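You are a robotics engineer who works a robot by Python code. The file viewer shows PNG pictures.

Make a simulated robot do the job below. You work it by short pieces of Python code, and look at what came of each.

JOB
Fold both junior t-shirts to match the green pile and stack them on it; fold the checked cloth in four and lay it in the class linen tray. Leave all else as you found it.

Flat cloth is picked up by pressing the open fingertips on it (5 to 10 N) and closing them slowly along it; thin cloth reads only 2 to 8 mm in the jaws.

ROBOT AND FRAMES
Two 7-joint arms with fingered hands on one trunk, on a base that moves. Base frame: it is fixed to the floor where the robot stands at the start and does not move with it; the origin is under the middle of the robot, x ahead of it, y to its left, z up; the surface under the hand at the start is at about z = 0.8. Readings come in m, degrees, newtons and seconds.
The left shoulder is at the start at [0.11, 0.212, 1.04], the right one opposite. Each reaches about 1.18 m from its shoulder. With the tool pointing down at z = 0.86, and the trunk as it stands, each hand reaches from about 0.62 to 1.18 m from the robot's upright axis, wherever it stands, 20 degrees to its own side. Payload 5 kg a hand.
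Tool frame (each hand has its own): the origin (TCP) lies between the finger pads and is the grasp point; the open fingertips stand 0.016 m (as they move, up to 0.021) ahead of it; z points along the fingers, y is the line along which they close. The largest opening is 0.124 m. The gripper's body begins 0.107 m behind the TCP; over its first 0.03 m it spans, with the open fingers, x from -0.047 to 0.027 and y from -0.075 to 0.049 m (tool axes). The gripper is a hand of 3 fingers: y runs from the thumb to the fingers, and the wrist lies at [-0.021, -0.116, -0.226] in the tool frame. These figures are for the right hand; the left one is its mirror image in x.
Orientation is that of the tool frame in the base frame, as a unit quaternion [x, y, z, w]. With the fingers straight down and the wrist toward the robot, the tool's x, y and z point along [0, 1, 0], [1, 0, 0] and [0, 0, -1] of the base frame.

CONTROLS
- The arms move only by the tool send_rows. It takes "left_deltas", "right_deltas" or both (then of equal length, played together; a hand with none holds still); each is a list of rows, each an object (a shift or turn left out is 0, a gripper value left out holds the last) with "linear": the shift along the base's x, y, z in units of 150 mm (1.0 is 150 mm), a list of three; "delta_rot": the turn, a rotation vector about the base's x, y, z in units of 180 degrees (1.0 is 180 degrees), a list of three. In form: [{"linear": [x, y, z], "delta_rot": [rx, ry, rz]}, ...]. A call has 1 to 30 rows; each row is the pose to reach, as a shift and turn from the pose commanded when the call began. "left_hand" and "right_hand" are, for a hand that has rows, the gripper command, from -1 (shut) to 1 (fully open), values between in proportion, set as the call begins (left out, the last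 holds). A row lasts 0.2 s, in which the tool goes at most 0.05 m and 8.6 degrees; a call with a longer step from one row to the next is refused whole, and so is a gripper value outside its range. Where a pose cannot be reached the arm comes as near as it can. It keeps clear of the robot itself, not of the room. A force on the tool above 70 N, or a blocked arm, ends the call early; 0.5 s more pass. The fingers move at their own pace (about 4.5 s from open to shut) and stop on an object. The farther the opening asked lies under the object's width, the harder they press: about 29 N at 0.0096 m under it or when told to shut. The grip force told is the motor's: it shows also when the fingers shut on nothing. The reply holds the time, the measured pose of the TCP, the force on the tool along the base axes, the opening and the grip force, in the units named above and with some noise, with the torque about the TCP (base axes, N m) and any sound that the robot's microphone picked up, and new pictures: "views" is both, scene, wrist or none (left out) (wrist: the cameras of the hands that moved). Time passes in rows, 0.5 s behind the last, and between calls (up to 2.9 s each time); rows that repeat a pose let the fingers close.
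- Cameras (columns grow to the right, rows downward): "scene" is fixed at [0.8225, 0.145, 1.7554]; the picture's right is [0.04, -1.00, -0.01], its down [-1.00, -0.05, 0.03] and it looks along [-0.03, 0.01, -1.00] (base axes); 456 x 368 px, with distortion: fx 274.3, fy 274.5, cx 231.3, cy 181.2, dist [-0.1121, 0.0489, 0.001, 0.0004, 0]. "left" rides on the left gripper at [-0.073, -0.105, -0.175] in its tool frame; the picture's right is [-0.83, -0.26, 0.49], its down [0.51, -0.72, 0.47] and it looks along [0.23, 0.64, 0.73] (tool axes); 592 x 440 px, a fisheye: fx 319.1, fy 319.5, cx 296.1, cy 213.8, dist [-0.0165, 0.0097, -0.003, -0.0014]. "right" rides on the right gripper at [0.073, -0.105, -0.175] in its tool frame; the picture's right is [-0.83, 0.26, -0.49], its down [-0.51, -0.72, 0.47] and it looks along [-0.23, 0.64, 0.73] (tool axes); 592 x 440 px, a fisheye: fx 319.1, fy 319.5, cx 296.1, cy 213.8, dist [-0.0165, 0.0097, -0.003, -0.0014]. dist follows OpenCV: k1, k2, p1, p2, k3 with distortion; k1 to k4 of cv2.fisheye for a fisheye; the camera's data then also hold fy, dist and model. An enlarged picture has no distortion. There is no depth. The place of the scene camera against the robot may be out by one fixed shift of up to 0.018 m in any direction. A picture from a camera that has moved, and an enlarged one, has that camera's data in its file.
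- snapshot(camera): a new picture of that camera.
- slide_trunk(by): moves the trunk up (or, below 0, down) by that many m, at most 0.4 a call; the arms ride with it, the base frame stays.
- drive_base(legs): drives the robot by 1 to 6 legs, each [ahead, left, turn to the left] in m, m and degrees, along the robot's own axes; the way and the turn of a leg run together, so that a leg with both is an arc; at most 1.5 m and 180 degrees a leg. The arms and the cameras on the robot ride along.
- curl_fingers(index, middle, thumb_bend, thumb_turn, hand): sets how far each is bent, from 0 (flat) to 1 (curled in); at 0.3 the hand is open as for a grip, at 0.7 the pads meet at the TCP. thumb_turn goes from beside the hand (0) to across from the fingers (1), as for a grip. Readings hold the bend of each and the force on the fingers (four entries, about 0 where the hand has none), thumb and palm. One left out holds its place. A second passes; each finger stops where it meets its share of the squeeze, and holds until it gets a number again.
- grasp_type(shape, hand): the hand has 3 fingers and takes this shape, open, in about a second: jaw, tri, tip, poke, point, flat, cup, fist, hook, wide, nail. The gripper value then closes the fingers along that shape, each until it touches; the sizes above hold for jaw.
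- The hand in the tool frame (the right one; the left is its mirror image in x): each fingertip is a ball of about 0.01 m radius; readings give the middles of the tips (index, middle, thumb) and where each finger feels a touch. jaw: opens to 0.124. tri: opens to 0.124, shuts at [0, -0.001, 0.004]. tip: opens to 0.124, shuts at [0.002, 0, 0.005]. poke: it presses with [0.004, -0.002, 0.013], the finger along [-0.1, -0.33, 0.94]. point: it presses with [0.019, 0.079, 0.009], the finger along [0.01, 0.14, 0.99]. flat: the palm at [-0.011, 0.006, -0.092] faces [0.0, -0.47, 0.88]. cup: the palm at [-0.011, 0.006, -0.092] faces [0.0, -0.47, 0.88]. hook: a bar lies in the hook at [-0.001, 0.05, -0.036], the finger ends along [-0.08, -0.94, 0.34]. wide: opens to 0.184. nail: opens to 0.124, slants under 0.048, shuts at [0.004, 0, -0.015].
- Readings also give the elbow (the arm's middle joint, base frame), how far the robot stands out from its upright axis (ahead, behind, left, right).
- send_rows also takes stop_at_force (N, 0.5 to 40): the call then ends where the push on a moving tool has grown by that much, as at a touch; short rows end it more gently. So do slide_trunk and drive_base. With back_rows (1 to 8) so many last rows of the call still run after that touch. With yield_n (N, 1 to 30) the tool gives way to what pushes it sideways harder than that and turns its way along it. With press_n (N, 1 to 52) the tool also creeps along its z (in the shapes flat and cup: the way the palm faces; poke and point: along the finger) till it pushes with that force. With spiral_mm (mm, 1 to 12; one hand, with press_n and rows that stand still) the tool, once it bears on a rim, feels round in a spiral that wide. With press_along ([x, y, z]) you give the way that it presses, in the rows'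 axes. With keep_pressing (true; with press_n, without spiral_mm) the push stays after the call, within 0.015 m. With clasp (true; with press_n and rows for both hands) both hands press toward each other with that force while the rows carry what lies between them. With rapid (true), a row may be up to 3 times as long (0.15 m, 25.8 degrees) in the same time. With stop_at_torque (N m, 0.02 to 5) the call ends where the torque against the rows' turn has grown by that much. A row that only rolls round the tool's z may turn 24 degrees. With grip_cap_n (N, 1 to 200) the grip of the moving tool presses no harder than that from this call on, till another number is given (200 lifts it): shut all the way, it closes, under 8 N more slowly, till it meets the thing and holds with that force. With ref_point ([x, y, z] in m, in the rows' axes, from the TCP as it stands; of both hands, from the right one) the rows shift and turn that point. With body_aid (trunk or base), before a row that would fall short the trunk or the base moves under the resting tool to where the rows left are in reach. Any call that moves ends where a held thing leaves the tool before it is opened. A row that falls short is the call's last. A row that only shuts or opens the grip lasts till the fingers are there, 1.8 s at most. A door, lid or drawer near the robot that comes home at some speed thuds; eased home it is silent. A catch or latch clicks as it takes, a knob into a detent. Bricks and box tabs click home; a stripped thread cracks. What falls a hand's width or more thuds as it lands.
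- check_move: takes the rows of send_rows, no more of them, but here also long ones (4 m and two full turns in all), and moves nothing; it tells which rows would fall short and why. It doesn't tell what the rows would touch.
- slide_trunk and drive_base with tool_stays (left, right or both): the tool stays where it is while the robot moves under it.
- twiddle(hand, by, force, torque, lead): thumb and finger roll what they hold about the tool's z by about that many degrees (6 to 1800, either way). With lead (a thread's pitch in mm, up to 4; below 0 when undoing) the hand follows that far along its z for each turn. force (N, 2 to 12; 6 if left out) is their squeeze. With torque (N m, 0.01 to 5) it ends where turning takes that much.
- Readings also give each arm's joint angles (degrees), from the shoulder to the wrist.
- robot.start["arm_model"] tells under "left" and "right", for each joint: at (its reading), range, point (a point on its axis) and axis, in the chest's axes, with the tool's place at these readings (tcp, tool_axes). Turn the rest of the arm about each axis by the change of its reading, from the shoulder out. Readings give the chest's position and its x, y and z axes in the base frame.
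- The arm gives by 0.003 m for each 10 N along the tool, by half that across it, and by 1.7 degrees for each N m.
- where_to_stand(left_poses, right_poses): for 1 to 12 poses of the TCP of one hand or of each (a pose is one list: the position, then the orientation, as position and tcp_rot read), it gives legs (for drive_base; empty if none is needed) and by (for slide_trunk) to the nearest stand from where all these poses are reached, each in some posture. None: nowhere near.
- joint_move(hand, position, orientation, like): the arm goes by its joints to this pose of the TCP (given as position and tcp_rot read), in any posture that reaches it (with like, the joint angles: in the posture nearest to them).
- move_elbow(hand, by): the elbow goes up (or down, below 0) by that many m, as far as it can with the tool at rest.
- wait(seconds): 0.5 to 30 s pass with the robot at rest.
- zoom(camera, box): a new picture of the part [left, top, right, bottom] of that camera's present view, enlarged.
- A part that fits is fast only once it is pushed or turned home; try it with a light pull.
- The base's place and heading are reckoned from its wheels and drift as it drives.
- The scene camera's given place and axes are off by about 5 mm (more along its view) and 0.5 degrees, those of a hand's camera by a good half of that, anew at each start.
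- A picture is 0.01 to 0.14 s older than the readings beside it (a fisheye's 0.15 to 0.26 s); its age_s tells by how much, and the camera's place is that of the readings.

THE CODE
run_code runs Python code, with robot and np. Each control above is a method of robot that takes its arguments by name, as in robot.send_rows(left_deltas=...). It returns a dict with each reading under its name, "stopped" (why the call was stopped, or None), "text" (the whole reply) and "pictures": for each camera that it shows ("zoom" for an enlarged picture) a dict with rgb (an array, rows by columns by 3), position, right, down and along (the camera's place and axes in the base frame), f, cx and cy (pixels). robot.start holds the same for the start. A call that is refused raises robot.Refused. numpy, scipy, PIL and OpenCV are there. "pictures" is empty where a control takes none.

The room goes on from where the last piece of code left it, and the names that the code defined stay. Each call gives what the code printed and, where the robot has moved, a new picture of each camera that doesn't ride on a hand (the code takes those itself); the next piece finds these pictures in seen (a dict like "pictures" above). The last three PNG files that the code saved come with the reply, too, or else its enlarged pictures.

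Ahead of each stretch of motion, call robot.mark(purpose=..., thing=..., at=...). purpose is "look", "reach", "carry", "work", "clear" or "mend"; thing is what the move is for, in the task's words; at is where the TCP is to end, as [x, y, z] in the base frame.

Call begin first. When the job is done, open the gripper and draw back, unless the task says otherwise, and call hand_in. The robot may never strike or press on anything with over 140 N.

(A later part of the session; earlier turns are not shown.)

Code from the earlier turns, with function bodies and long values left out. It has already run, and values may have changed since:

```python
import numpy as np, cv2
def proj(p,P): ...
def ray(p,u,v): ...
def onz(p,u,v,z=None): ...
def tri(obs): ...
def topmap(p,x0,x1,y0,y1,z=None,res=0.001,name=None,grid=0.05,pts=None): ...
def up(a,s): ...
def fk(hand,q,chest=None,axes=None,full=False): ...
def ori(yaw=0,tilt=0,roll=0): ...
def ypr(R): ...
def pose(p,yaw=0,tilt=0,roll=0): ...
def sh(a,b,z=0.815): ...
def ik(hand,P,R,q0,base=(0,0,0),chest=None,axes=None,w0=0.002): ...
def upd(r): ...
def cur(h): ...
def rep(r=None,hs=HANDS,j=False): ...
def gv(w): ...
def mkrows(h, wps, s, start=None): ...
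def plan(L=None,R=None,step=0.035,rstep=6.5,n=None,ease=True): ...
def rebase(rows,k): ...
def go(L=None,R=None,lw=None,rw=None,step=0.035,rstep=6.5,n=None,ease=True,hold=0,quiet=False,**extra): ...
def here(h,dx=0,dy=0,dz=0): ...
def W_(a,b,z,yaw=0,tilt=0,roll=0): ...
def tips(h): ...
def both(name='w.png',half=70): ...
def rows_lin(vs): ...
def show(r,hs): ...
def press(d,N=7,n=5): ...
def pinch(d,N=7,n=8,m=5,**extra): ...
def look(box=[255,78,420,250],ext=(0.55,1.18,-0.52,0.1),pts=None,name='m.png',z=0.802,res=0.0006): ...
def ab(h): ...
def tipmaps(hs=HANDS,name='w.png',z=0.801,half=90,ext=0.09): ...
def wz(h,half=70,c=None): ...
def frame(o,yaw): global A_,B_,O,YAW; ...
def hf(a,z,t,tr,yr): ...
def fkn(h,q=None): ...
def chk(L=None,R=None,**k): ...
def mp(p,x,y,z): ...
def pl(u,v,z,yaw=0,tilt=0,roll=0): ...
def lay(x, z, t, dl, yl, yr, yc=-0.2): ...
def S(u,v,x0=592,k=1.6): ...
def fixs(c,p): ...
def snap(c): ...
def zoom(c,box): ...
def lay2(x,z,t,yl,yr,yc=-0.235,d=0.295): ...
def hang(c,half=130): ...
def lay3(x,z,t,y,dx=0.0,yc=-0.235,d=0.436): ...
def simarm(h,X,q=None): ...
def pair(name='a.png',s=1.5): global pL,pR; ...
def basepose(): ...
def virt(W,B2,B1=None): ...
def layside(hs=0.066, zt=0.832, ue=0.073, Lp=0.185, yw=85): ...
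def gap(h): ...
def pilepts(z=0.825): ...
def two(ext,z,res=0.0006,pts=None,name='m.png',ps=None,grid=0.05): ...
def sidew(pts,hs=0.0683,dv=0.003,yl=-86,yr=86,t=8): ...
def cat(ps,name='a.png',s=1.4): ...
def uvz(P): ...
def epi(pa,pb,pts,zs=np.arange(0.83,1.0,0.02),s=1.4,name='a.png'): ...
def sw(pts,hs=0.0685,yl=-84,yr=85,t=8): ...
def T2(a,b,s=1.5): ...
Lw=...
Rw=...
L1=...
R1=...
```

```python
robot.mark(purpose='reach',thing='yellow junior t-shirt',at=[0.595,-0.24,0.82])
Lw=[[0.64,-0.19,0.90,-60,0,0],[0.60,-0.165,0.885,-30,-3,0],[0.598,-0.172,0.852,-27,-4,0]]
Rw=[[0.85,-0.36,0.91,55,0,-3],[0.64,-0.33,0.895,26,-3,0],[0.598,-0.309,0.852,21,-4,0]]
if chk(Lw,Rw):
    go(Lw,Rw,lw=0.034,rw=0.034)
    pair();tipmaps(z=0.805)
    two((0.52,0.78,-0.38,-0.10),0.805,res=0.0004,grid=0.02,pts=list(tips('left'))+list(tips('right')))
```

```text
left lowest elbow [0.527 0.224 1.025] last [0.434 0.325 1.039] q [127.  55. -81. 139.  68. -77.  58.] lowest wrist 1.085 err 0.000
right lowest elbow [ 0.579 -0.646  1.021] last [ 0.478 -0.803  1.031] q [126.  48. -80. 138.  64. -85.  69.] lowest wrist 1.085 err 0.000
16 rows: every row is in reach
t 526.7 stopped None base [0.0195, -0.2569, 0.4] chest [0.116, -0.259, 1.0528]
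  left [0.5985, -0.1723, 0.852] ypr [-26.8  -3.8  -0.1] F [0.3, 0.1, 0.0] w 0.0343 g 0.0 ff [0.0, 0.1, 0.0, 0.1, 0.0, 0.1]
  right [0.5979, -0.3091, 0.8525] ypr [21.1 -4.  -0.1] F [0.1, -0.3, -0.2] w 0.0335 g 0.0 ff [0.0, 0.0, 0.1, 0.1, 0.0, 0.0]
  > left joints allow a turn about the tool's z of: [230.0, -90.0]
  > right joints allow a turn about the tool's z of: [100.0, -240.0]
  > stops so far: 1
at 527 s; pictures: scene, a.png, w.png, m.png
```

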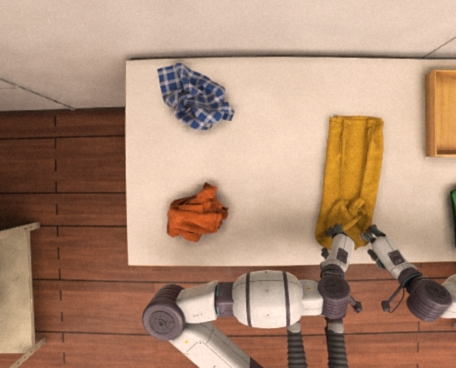

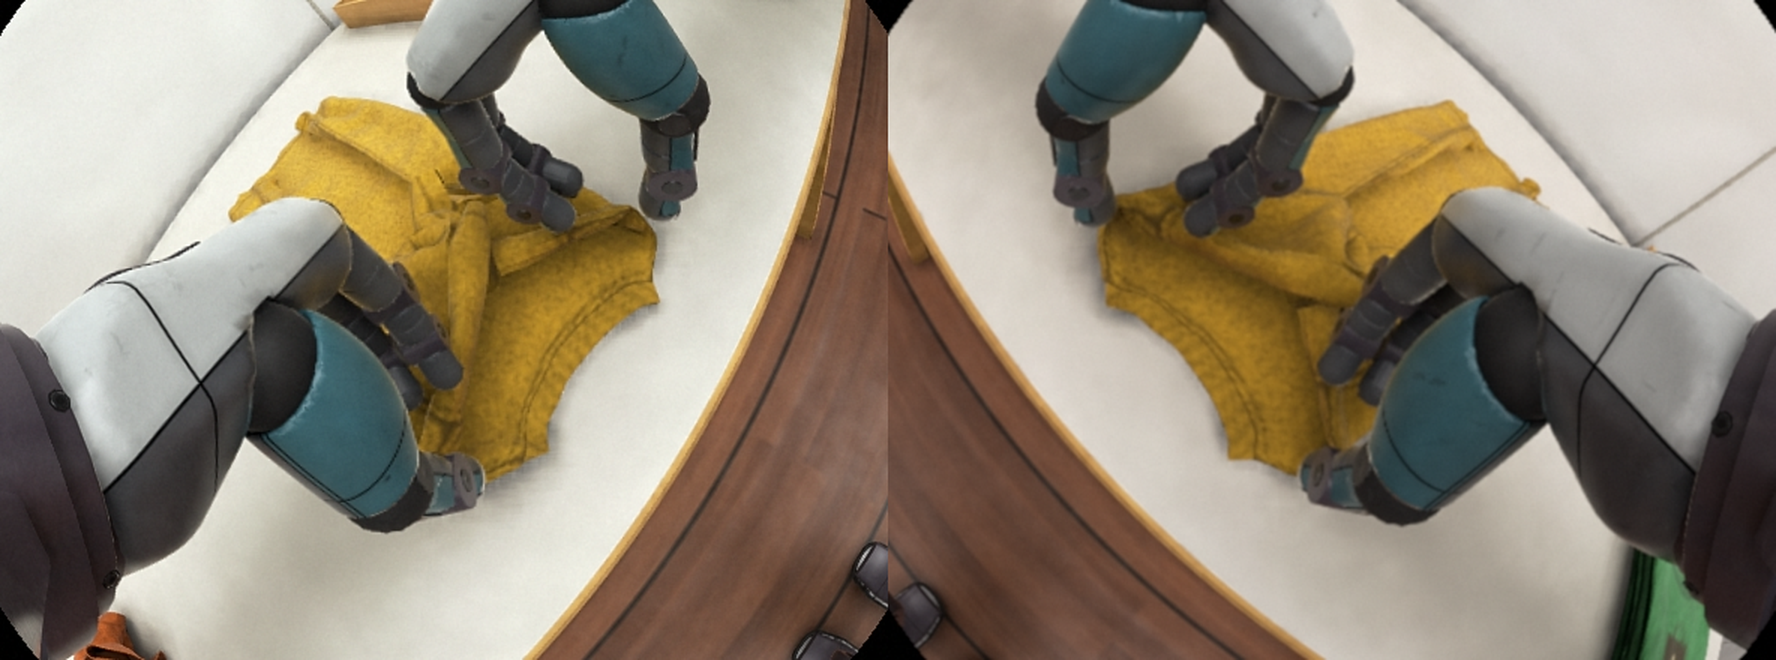

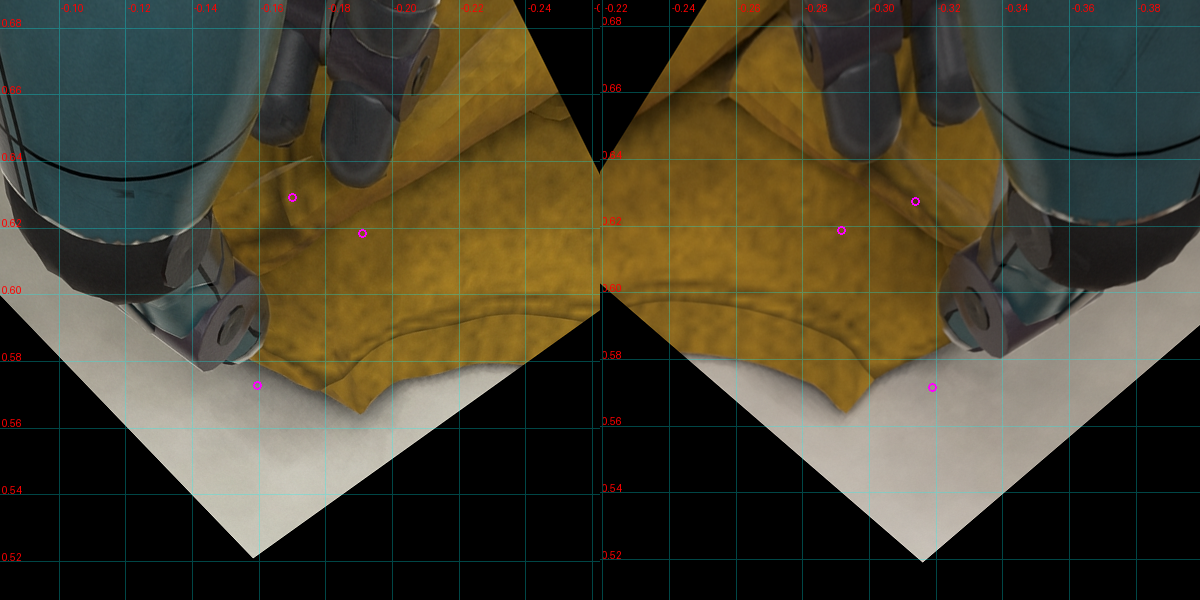

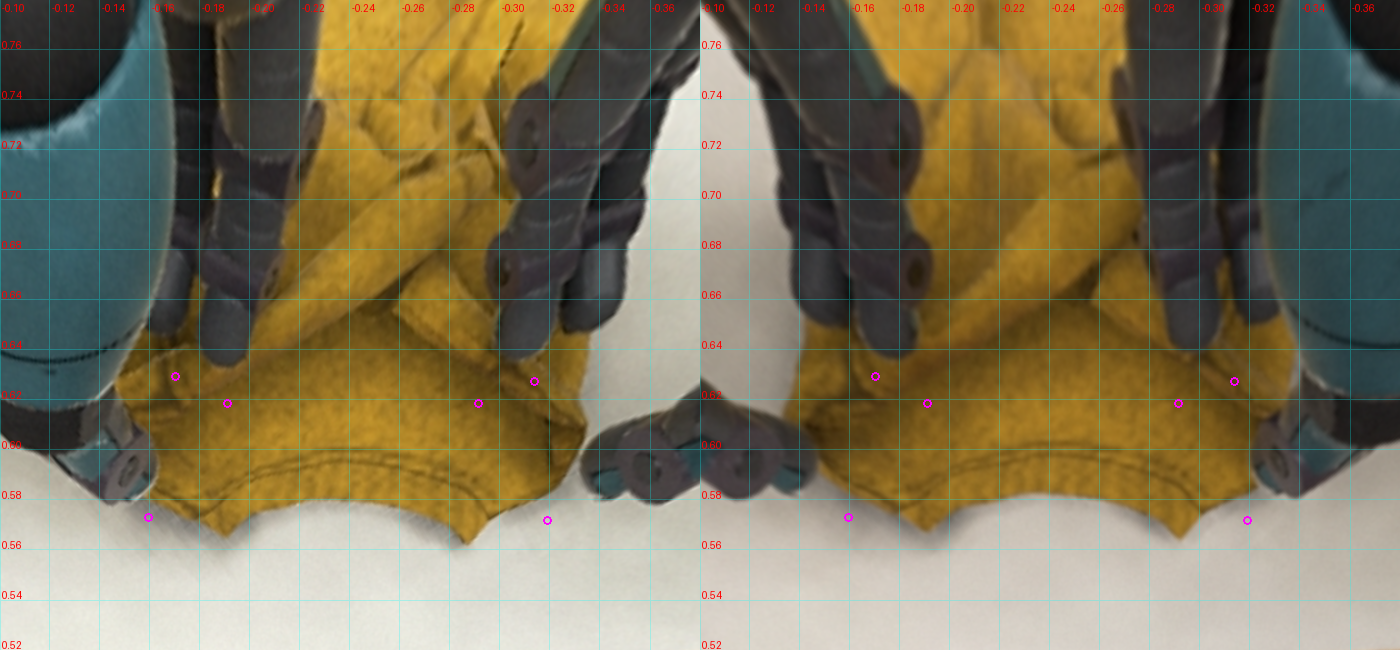

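```python
go([[0.596,-0.170,0.8185,-27,-2,0]],[[0.596,-0.3085,0.8185,21,-2,0]],lw=0.04,rw=0.04,step=0.015,quiet=True)
press({'left':[0,0,0],'right':[0,0,0]},N=6,n=4)
both('a.png',90)
yl=cur('left')[1].apply([0,1,0]);yr=cur('right')[1].apply([0,1,0])
pinch({'left':[0.017,-0.003,0],'right':[0.017,0.001,0]},N=6,grip_cap_n=16)
print(gap('left'),gap('right'))
both('w.png',90)
```

```text
t 528.7 stopped None base [0.0195, -0.2569, 0.4] chest [0.1154, -0.259, 1.0526]
  left [0.596, -0.1704, 0.8173] ypr [-26.9  -1.6   0. ] F [1.0, -0.2, 5.2] w 0.0401 g 0.0 ff [0.1, 0.0, 0.1, 0.0, 0.1, 0.0]
  right [0.5964, -0.3088, 0.8164] ypr [20.7 -1.8 -0.3] F [0.9, -0.3, 6.0] w 0.0394 g 0.1 ff [0.0, 0.1, 0.0, 0.1, 0.0, 0.0]
  > stops so far: 1
t 530.8 stopped None base [0.0195, -0.2569, 0.4] chest [0.1154, -0.2591, 1.0526]
  left [0.6125, -0.1735, 0.8171] ypr [-26.9  -1.6   0. ] F [1.5, -1.1, 7.3] w 0.0 g 8.6 ff [0.0, 0.1, 0.0, 0.1, 0.0, 0.1]
  right [0.613, -0.3073, 0.8154] ypr [20.8 -1.9 -0.3] F [0.1, 0.4, 4.8] w 0.0 g 0.0 ff [0.0, 0.0, 0.1, 0.1, 0.1, 0.0]
  > stops so far: 1
[0.0183 0.0187] [0.0135 0.0205]
at 532 s; pictures: scene, a.png, w.png
```

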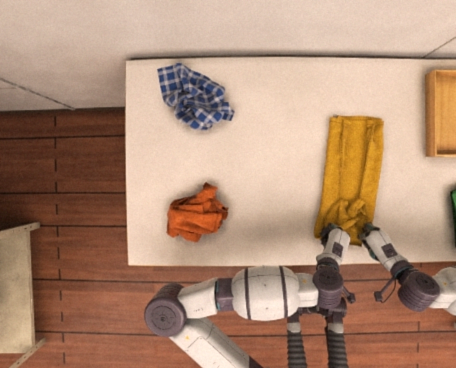

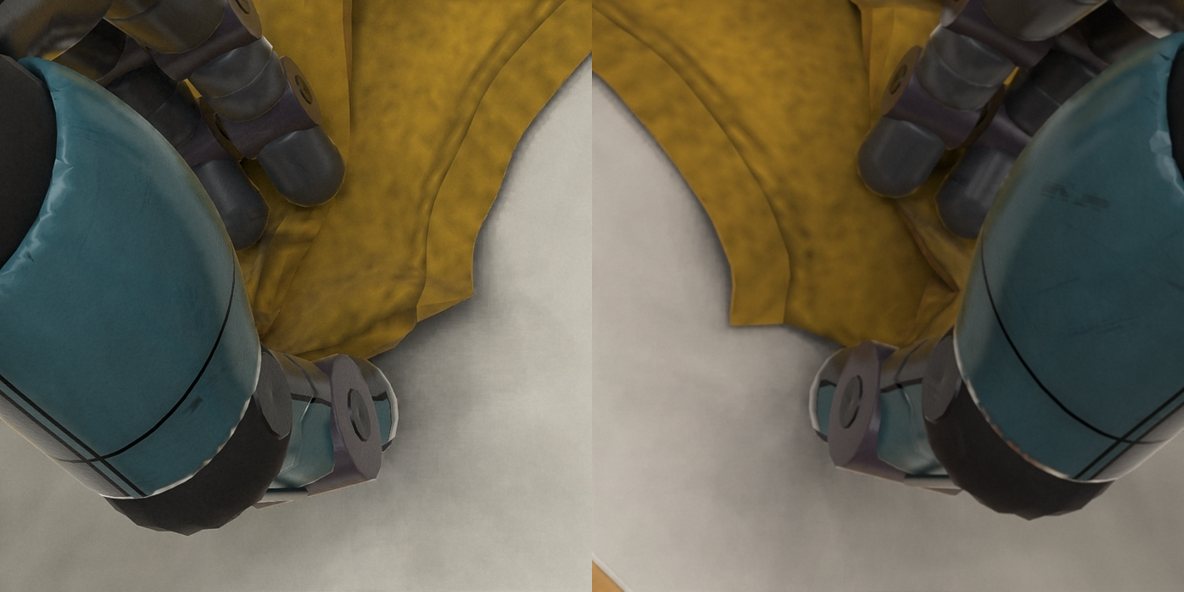

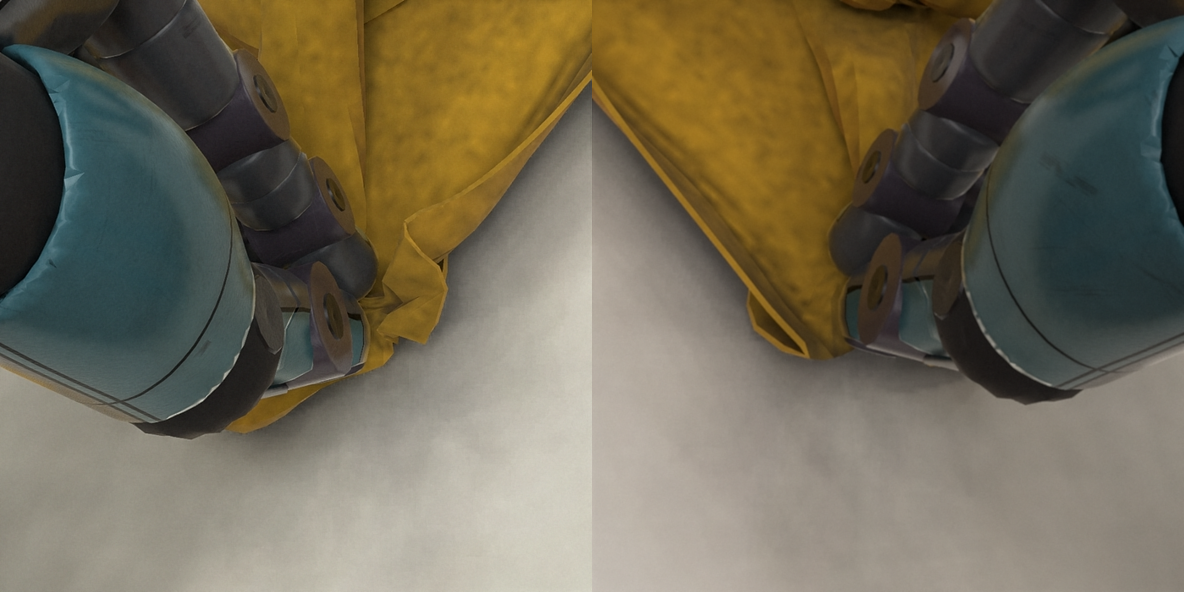

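```python
robot.mark(purpose='work',thing='yellow junior t-shirt',at=[0.975,-0.26,0.845])
go([[0.62,-0.174,0.86,-27,-2,0]],[[0.62,-0.308,0.86,21,-2,0]],step=0.015)
print(gap('left'),gap('right'))
both('w.png',110);pair()
```

```text
t 532.9 stopped None base [0.0195, -0.2569, 0.4] chest [0.1159, -0.2591, 1.0529]
  left [0.6195, -0.1736, 0.8562] ypr [-27.   -2.3  -0.2] F [0.0, 0.1, -0.3] w 0.0 g 16.4 ff [0.0, 0.1, 0.1, 0.0, 0.1, 0.0]
  right [0.6203, -0.309, 0.858] ypr [20.8 -2.1 -0.2] F [0.0, 0.2, -0.3] w 0.0 g 16.0 ff [0.1, 0.0, 0.0, 0.0, 0.1, 0.0]
  > left joints allow a turn about the tool's z of: [230.0, -110.0]
  > right joints allow a turn about the tool's z of: [100.0, -230.0]
  > stops so far: 1
[0.0113 0.0145] [0.0102 0.0157]
at 533 s; pictures: scene, w.png, a.png
```

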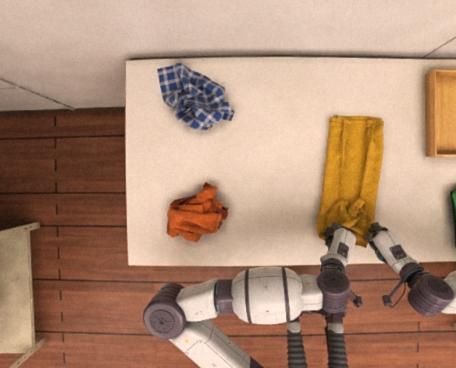

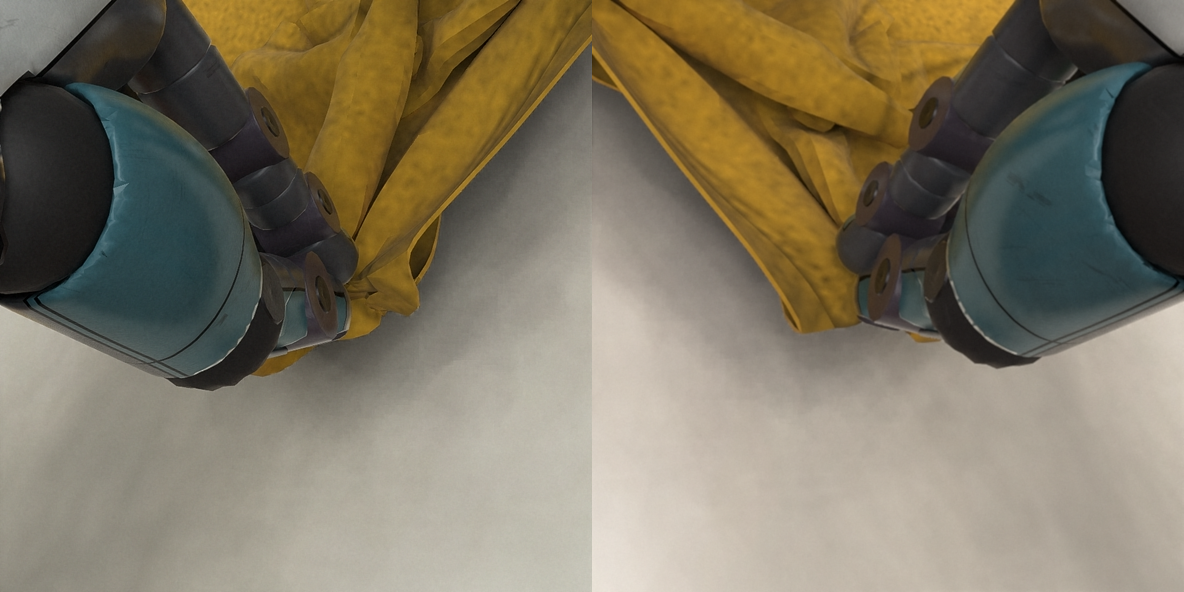

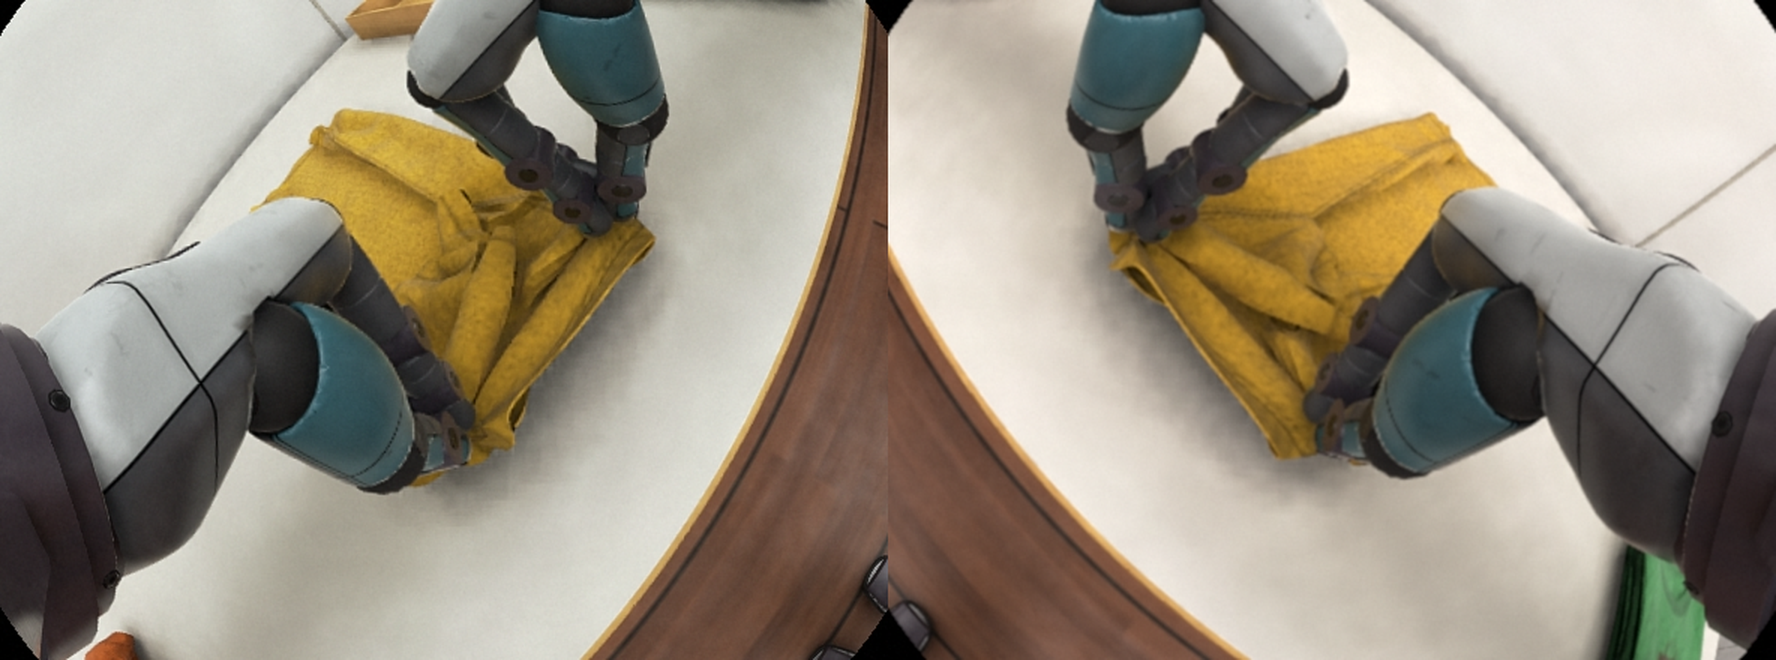

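```python
A=[(0.66,0.91,-4),(0.73,0.955,-8),(0.81,0.965,-12),(0.89,0.935,-17),(0.948,0.88,-21),(0.973,0.843,-22)]
def yc(x): return -0.2413-0.052*(x-0.62)
Lw=[[x,yc(x)+0.0677,z,-27+2*(x-0.62)/0.35,t,0] for x,z,t in A];Rw=[[x,yc(x)-0.0677,z,21+2*(x-0.62)/0.35,t,0] for x,z,t in A]
if chk(Lw,Rw,step=0.028):
    go(Lw,Rw,step=0.028)
    print(gap('left'),gap('right'))
    pair()
    two((0.76,1.08,-0.40,-0.12),0.815,res=0.0005,grid=0.02)
```

```text
left lowest elbow [0.438 0.322 1.037] last [0.594 0.08  1.05 ] q [129.  20. -83.  58.  83. -82.  13.] lowest wrist 1.094 err 0.000
right lowest elbow [ 0.479 -0.802  1.036] last [ 0.594 -0.6    1.045] q [128.  20. -82.  59.  82. -82.  15.] lowest wrist 1.095 err 0.000
19 rows: every row is in reach
t 537.6 stopped None base [0.0194, -0.2569, 0.4] chest [0.1154, -0.2591, 1.0538]
  left [0.9729, -0.1926, 0.843] ypr [-25.2 -22.3   0.2] F [-0.1, -0.4, 0.0] w 0.0 g 16.0 ff [0.0, 0.1, 0.0, 0.0, 0.0, 0.1]
  right [0.9723, -0.3266, 0.8426] ypr [ 23.2 -22.1   0.2] F [-0.2, 0.4, 0.1] w 0.0 g 15.7 ff [0.0, 0.1, 0.0, 0.0, 0.1, 0.0]
  > left joints allow a turn about the tool's z of: [50.0, -30.0]
  > right joints allow a turn about the tool's z of: [30.0, -50.0]
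  > stops so far: 1
[0.0113 0.0145] [0.0102 0.0157]
at 538 s; pictures: scene, a.png, m.png
```

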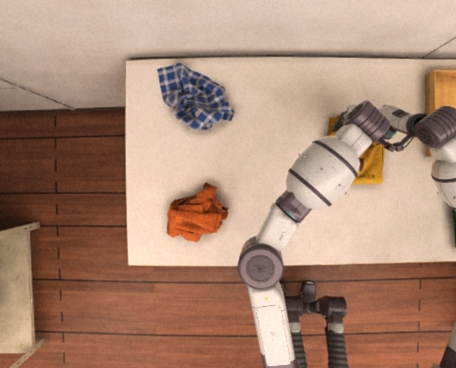

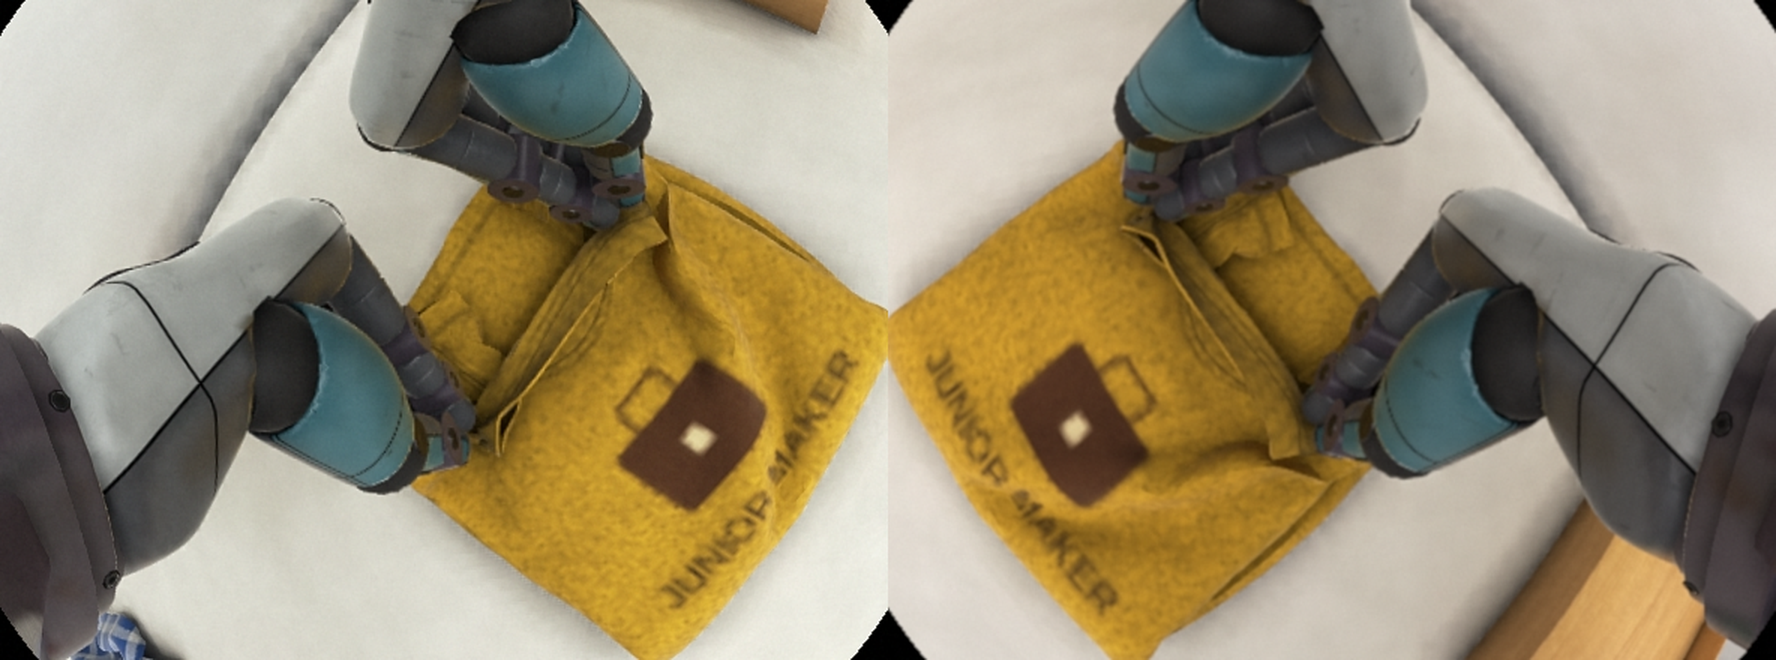

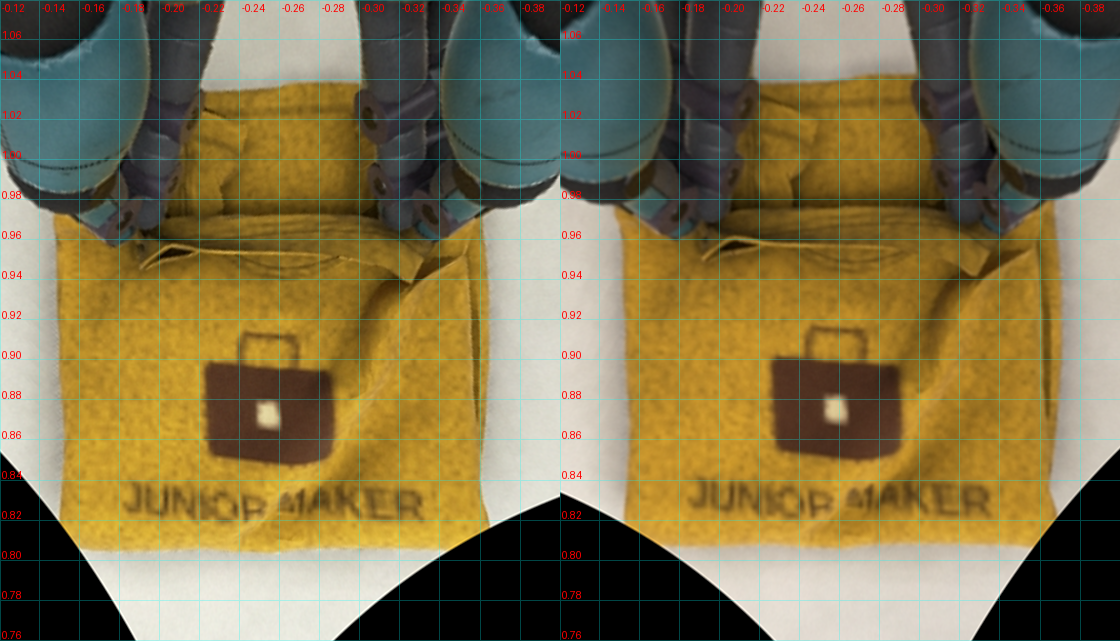

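```python
Lw=[[0.98,-0.1935,0.858,-25,-20,0],[0.988,-0.194,0.846,-25,-18,0]];Rw=[[0.98,-0.3275,0.858,23,-20,0],[0.988,-0.328,0.846,23,-18,0]]
L1=[[0.998,-0.198,0.848,-25,-16,0],[1.006,-0.196,0.868,-25,-12,0]];R1=[[0.998,-0.324,0.848,23,-16,0],[1.006,-0.326,0.868,23,-12,0]]
L2=[[1.0,-0.19,0.895,-26,-8,0],[0.89,-0.19,0.905,-52,0,8],[0.84,-0.258,0.87,-88,0,14]]
R2=[[1.0,-0.33,0.895,24,-8,0],[0.97,-0.335,0.91,52,-3,3],[0.91,-0.26,0.875,92,0,8]]
if chk(Lw+L1+L2,Rw+R1+R2):
    go(Lw,Rw,n=5,quiet=True)
    robot.mark(purpose='clear',thing='yellow junior t-shirt',at=[1.0,-0.26,0.89])
    go(L1,R1,lw=0.03,rw=0.03,n=7,quiet=True)
    robot.mark(purpose='reach',thing='yellow junior t-shirt',at=[0.835,-0.258,0.83])
    go(L2,R2,lw=0.10,rw=0.098)
    pair()
    look([300,95,410,205], ext=(0.76,1.10,-0.44,-0.10),z=0.825,res=0.0004)
```

```text
left lowest elbow [0.539 0.203 1.01 ] last [0.539 0.203 1.01 ] q [123.  35. -76.  94.  95. -63. -37.] lowest wrist 1.094 err 0.000
right lowest elbow [ 0.594 -0.594  1.003] last [ 0.594 -0.594  1.003] q [122.  19. -68.  57. 108. -87. -51.] lowest wrist 1.095 err 0.000
16 rows: every row is in reach
t 544.6 stopped None base [0.0195, -0.2569, 0.4] chest [0.116, -0.259, 1.0523]
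  left [0.8394, -0.259, 0.8697] ypr [-87.9  -0.1  13.7] F [0.2, 0.1, -0.2] w 0.1011 g 0.0 ff [0.0, 0.0, 0.0, 0.0, 0.0, 0.1]
  right [0.9099, -0.26, 0.8745] ypr [92.2  0.2  8.3] F [0.1, -0.1, -0.1] w 0.0995 g 0.0 ff [0.0, 0.1, 0.0, 0.0, 0.0, 0.0]
  > left joints allow a turn about the tool's z of: [110.0, -130.0]
  > right joints allow a turn about the tool's z of: [70.0, -40.0]
  > stops so far: 1
at 545 s; pictures: scene, a.png, m.png
```

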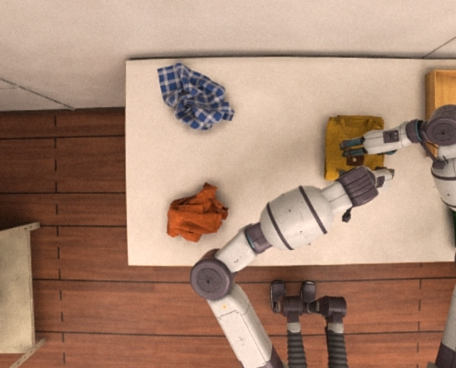

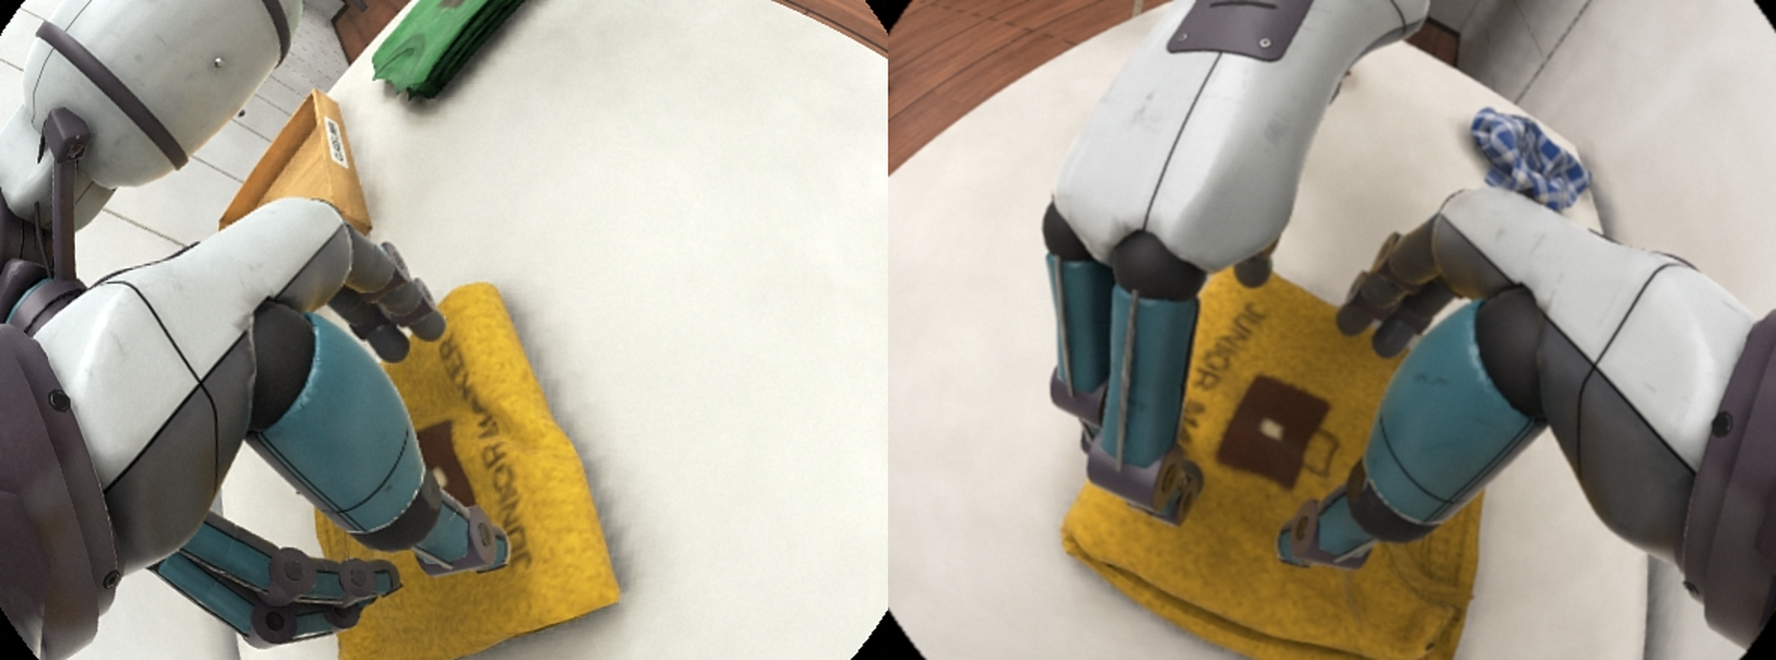

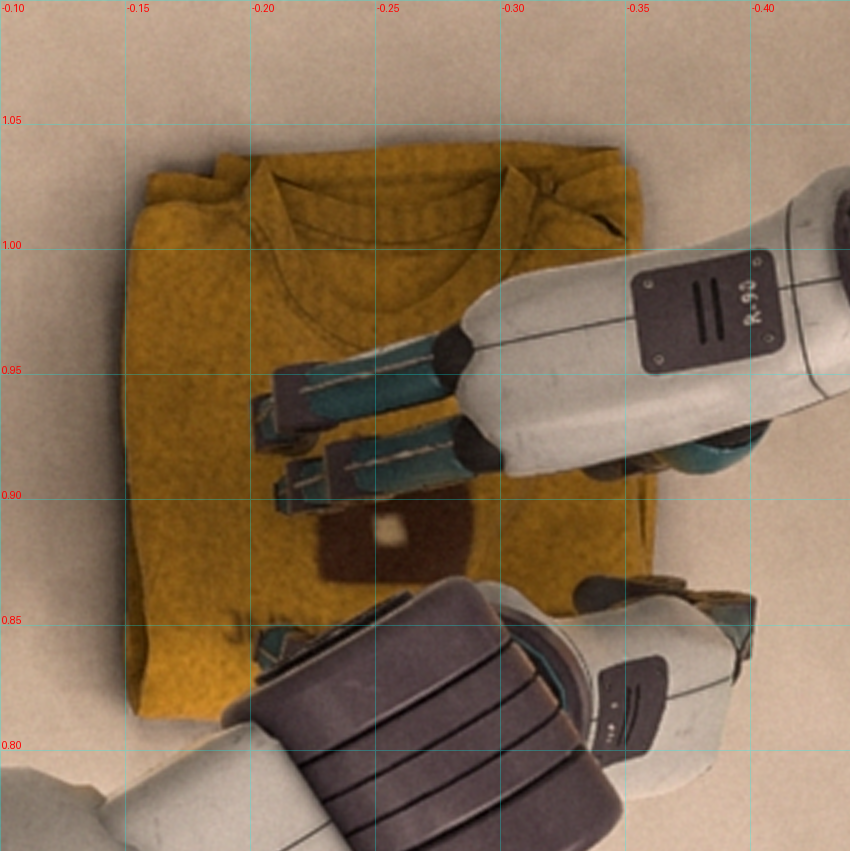

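```python
Lw=[[0.88,-0.205,0.895,-60,0,8],[0.98,-0.18,0.895,-28,-3,0],[1.017,-0.195,0.862,-19,-6,0]]
Rw=[[0.97,-0.32,0.895,62,0,0],[1.01,-0.335,0.895,28,-3,0],[1.020,-0.318,0.862,17,-6,0]]
ok=chk(Lw,Rw)
def endw(pts,hs=0.0615,dv=0.0): return [pl(u,hs+dv,z,-y,t,0) for u,z,y,t in pts],[pl(u,-hs+dv,z,y,t,0) for u,z,y,t in pts]
LL,RR=endw([(-0.06,1.07,18,20),(-0.05,1.0,18,18),(0.0,0.965,20,10),(0.045,0.915,22,0),(0.07,0.86,26,-12),(0.12,0.86,26,-12)])
for B2 in [(-0.1,-0.57,0),(-0.18,-0.58,0)]:
    print(B2)
    chk(Lw+[[0.85,-0.2,1.08,-18,20,0]]+virt(LL,np.array(B2)),Rw+[[0.85,-0.323,1.08,18,20,0]]+virt(RR,np.array(B2)))
```

```text
left lowest elbow [0.539 0.204 1.01 ] last [0.582 0.115 1.048] q [129.  24. -83.  65.  75. -68.  24.] lowest wrist 1.097 err 0.000
right lowest elbow [ 0.592 -0.601  1.002] last [ 0.586 -0.627  1.04 ] q [128.  23. -81.  65.  72. -70.  26.] lowest wrist 1.097 err 0.000
15 rows: every row is in reach
(-0.1, -0.57, 0)
left lowest elbow [0.539 0.204 1.009] last [0.601 0.048 1.057] q [130.  16. -84.  71.  73. -77.  42.] lowest wrist 1.096 err 0.000
right lowest elbow [ 0.593 -0.599  1.001] last [ 0.543 -0.718  1.042] q [128.  35. -81.  69.  88. -73.  -4.] lowest wrist 1.096 err 0.000
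41 rows: every row is in reach
(-0.18, -0.58, 0)
left lowest elbow [0.539 0.204 1.009] last [ 0.61  -0.017  1.057] q [130.   8. -83.  50.  75. -74.  28.] lowest wrist 1.096 err 0.000
right lowest elbow [ 0.593 -0.599  1.001] last [ 0.587 -0.624  1.05 ] q [129.  23. -80.  45.  90. -74. -17.] lowest wrist 1.096 err 0.000
40 rows: every row is in reach
at 545 s; pictures: scene
```

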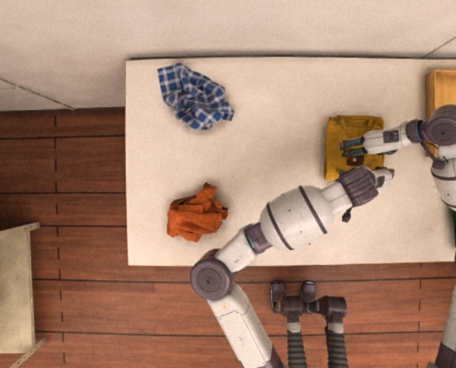

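```python
robot.mark(purpose='reach',thing='yellow junior t-shirt',at=[1.018,-0.256,0.82])
go(Lw,Rw,lw=0.062,rw=0.062)
pair()
two((0.90,1.10,-0.39,-0.12),0.803,res=0.0004,grid=0.02,pts=list(tips('left'))+list(tips('right')))
print(tips('left'),tips('right'))
```

```text
t 548.1 stopped None base [0.0195, -0.2569, 0.4] chest [0.1157, -0.2589, 1.0538]
  left [1.0175, -0.1947, 0.8624] ypr [-18.9  -5.9   0. ] F [0.1, 0.1, -0.1] w 0.0618 g 0.2 ff [0.0, 0.0, 0.0, 0.0, 0.0, 0.0]
  right [1.0202, -0.3179, 0.8618] ypr [17.  -6.  -0.2] F [0.2, 0.1, 0.0] w 0.0617 g 0.0 ff [0.1, 0.0, 0.0, 0.0, 0.0, 0.0]
  > left joints allow a turn about the tool's z of: [60.0, -30.0]
  > right joints allow a turn about the tool's z of: [30.0, -60.0]
  > stops so far: 1
[[ 1.05293061 -0.21549622  0.85310276]
 [ 1.06097682 -0.19341186  0.85365891]
 [ 0.977365   -0.18127733  0.8624604 ]] [[ 1.05680895 -0.29824599  0.85256016]
 [ 1.06299492 -0.32082394  0.85270135]
 [ 0.97944643 -0.3309011   0.86238126]]
at 548 s; pictures: scene, a.png, m.png
```

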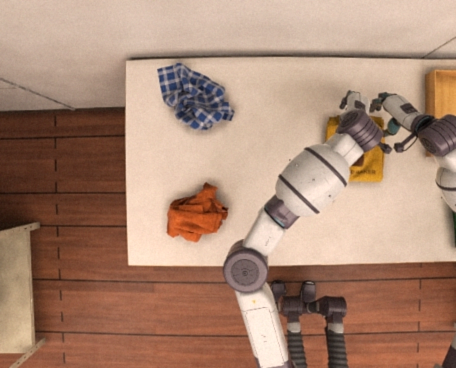

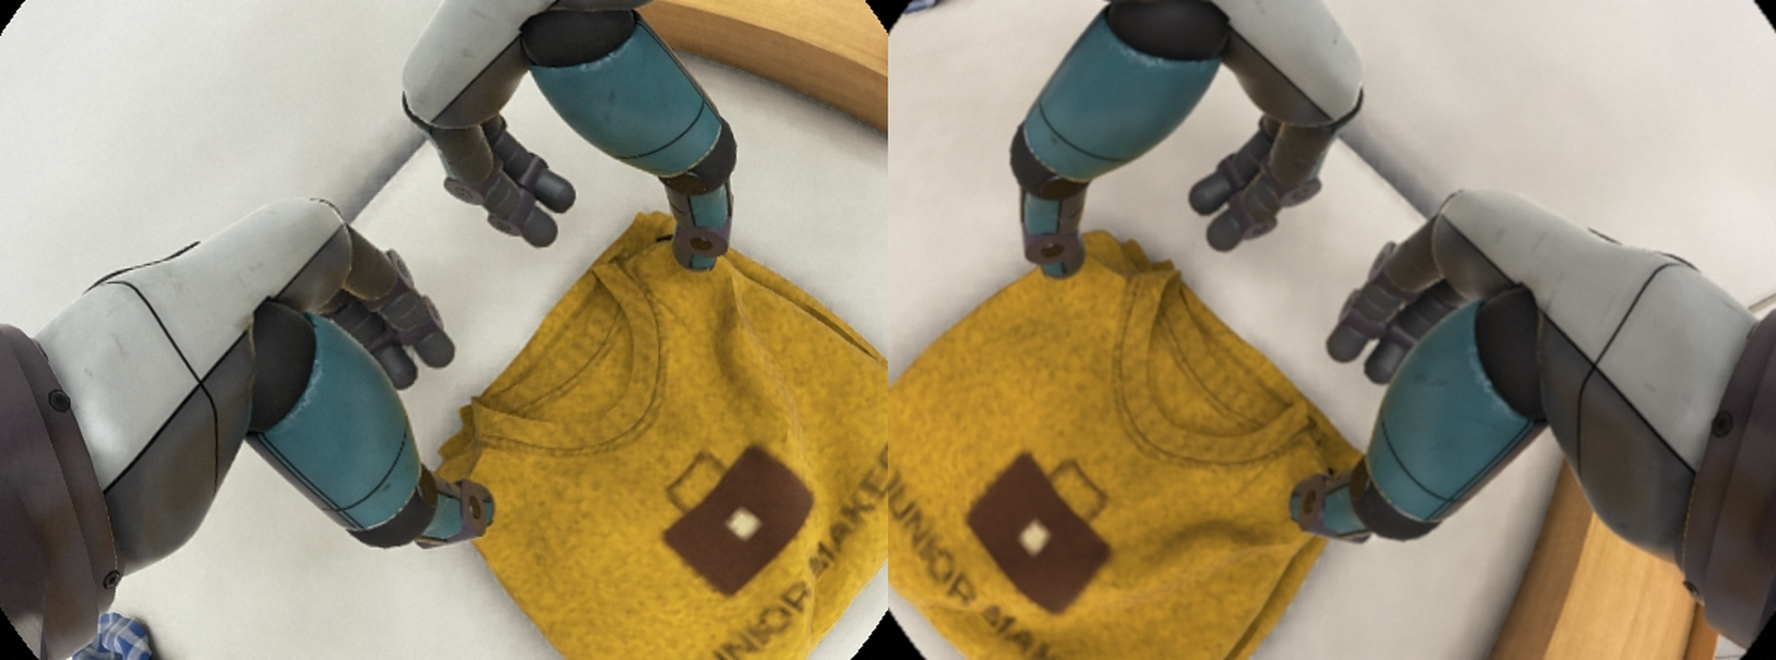

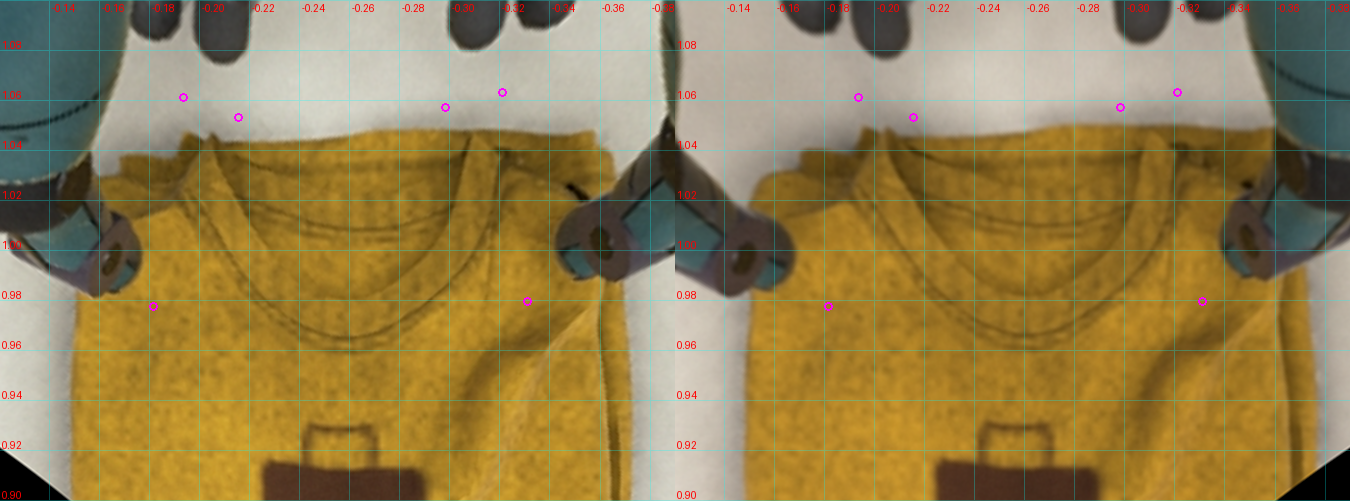

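```python
go([[1.019,-0.195,0.821,-19,-4,0]],[[1.022,-0.320,0.821,17,-4,0]],step=0.016,quiet=True)
press({'left':[0,0,0],'right':[0,0,0]},N=7,n=4)
print(tips('left'),tips('right'))
zl_,zr_=cur('left')[0][2],cur('right')[0][2]
go([[0.990,-0.194,zl_,-23,-13,0]],[[0.993,-0.321,zr_,21,-13,0]],lw=0,rw=0,n=8,ease=False,hold=4,press_n=6,grip_cap_n=18)
print(gap('left'),gap('right'))
both('w.png',100);pair()
```

```text
t 550.3 stopped None base [0.0195, -0.2569, 0.4] chest [0.1153, -0.2589, 1.0525]
  left [1.0185, -0.1948, 0.8149] ypr [-19.1  -4.    0.2] F [1.0, 0.1, 5.8] w 0.0618 g 0.1 ff [2.9, 0.0, 0.0, 0.1, 0.0, 0.0]
  right [1.0215, -0.3205, 0.815] ypr [17.1 -4.4 -0.1] F [0.5, 0.1, 2.7] w 0.0615 g 0.2 ff [0.0, 0.0, 0.1, 0.1, 0.1, 0.0]
  > stops so far: 1
[[ 1.05415354 -0.21577363  0.80695129]
 [ 1.06224482 -0.19370785  0.80758577]
 [ 0.97842616 -0.1812654   0.81352445]] [[ 1.05832088 -0.30071842  0.80695126]
 [ 1.06452983 -0.32329034  0.80703836]
 [ 0.98076246 -0.33354783  0.81434665]]
t 553.5 stopped None base [0.0195, -0.2569, 0.4] chest [0.1153, -0.2589, 1.0524]
  left [0.9895, -0.1949, 0.8149] ypr [-22.9 -13.2  -0.1] F [0.1, -1.4, 5.1] w 0.0 g 18.0 ff [0.1, 0.1, 0.0, 0.0, 0.0, 0.0]
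  right [0.9927, -0.3203, 0.8149] ypr [ 21.  -12.5   0.2] F [0.5, 1.0, 3.8] w 0.0002 g 18.0 ff [0.0, 0.1, 0.0, 0.0, 0.0, 0.0]
  > left joints allow a turn about the tool's z of: [60.0, -30.0]
  > right joints allow a turn about the tool's z of: [30.0, -60.0]
  > stops so far: 1
[0.0231 0.0232] [0.0274 0.0275]
at 554 s; pictures: scene, w.png, a.png
```

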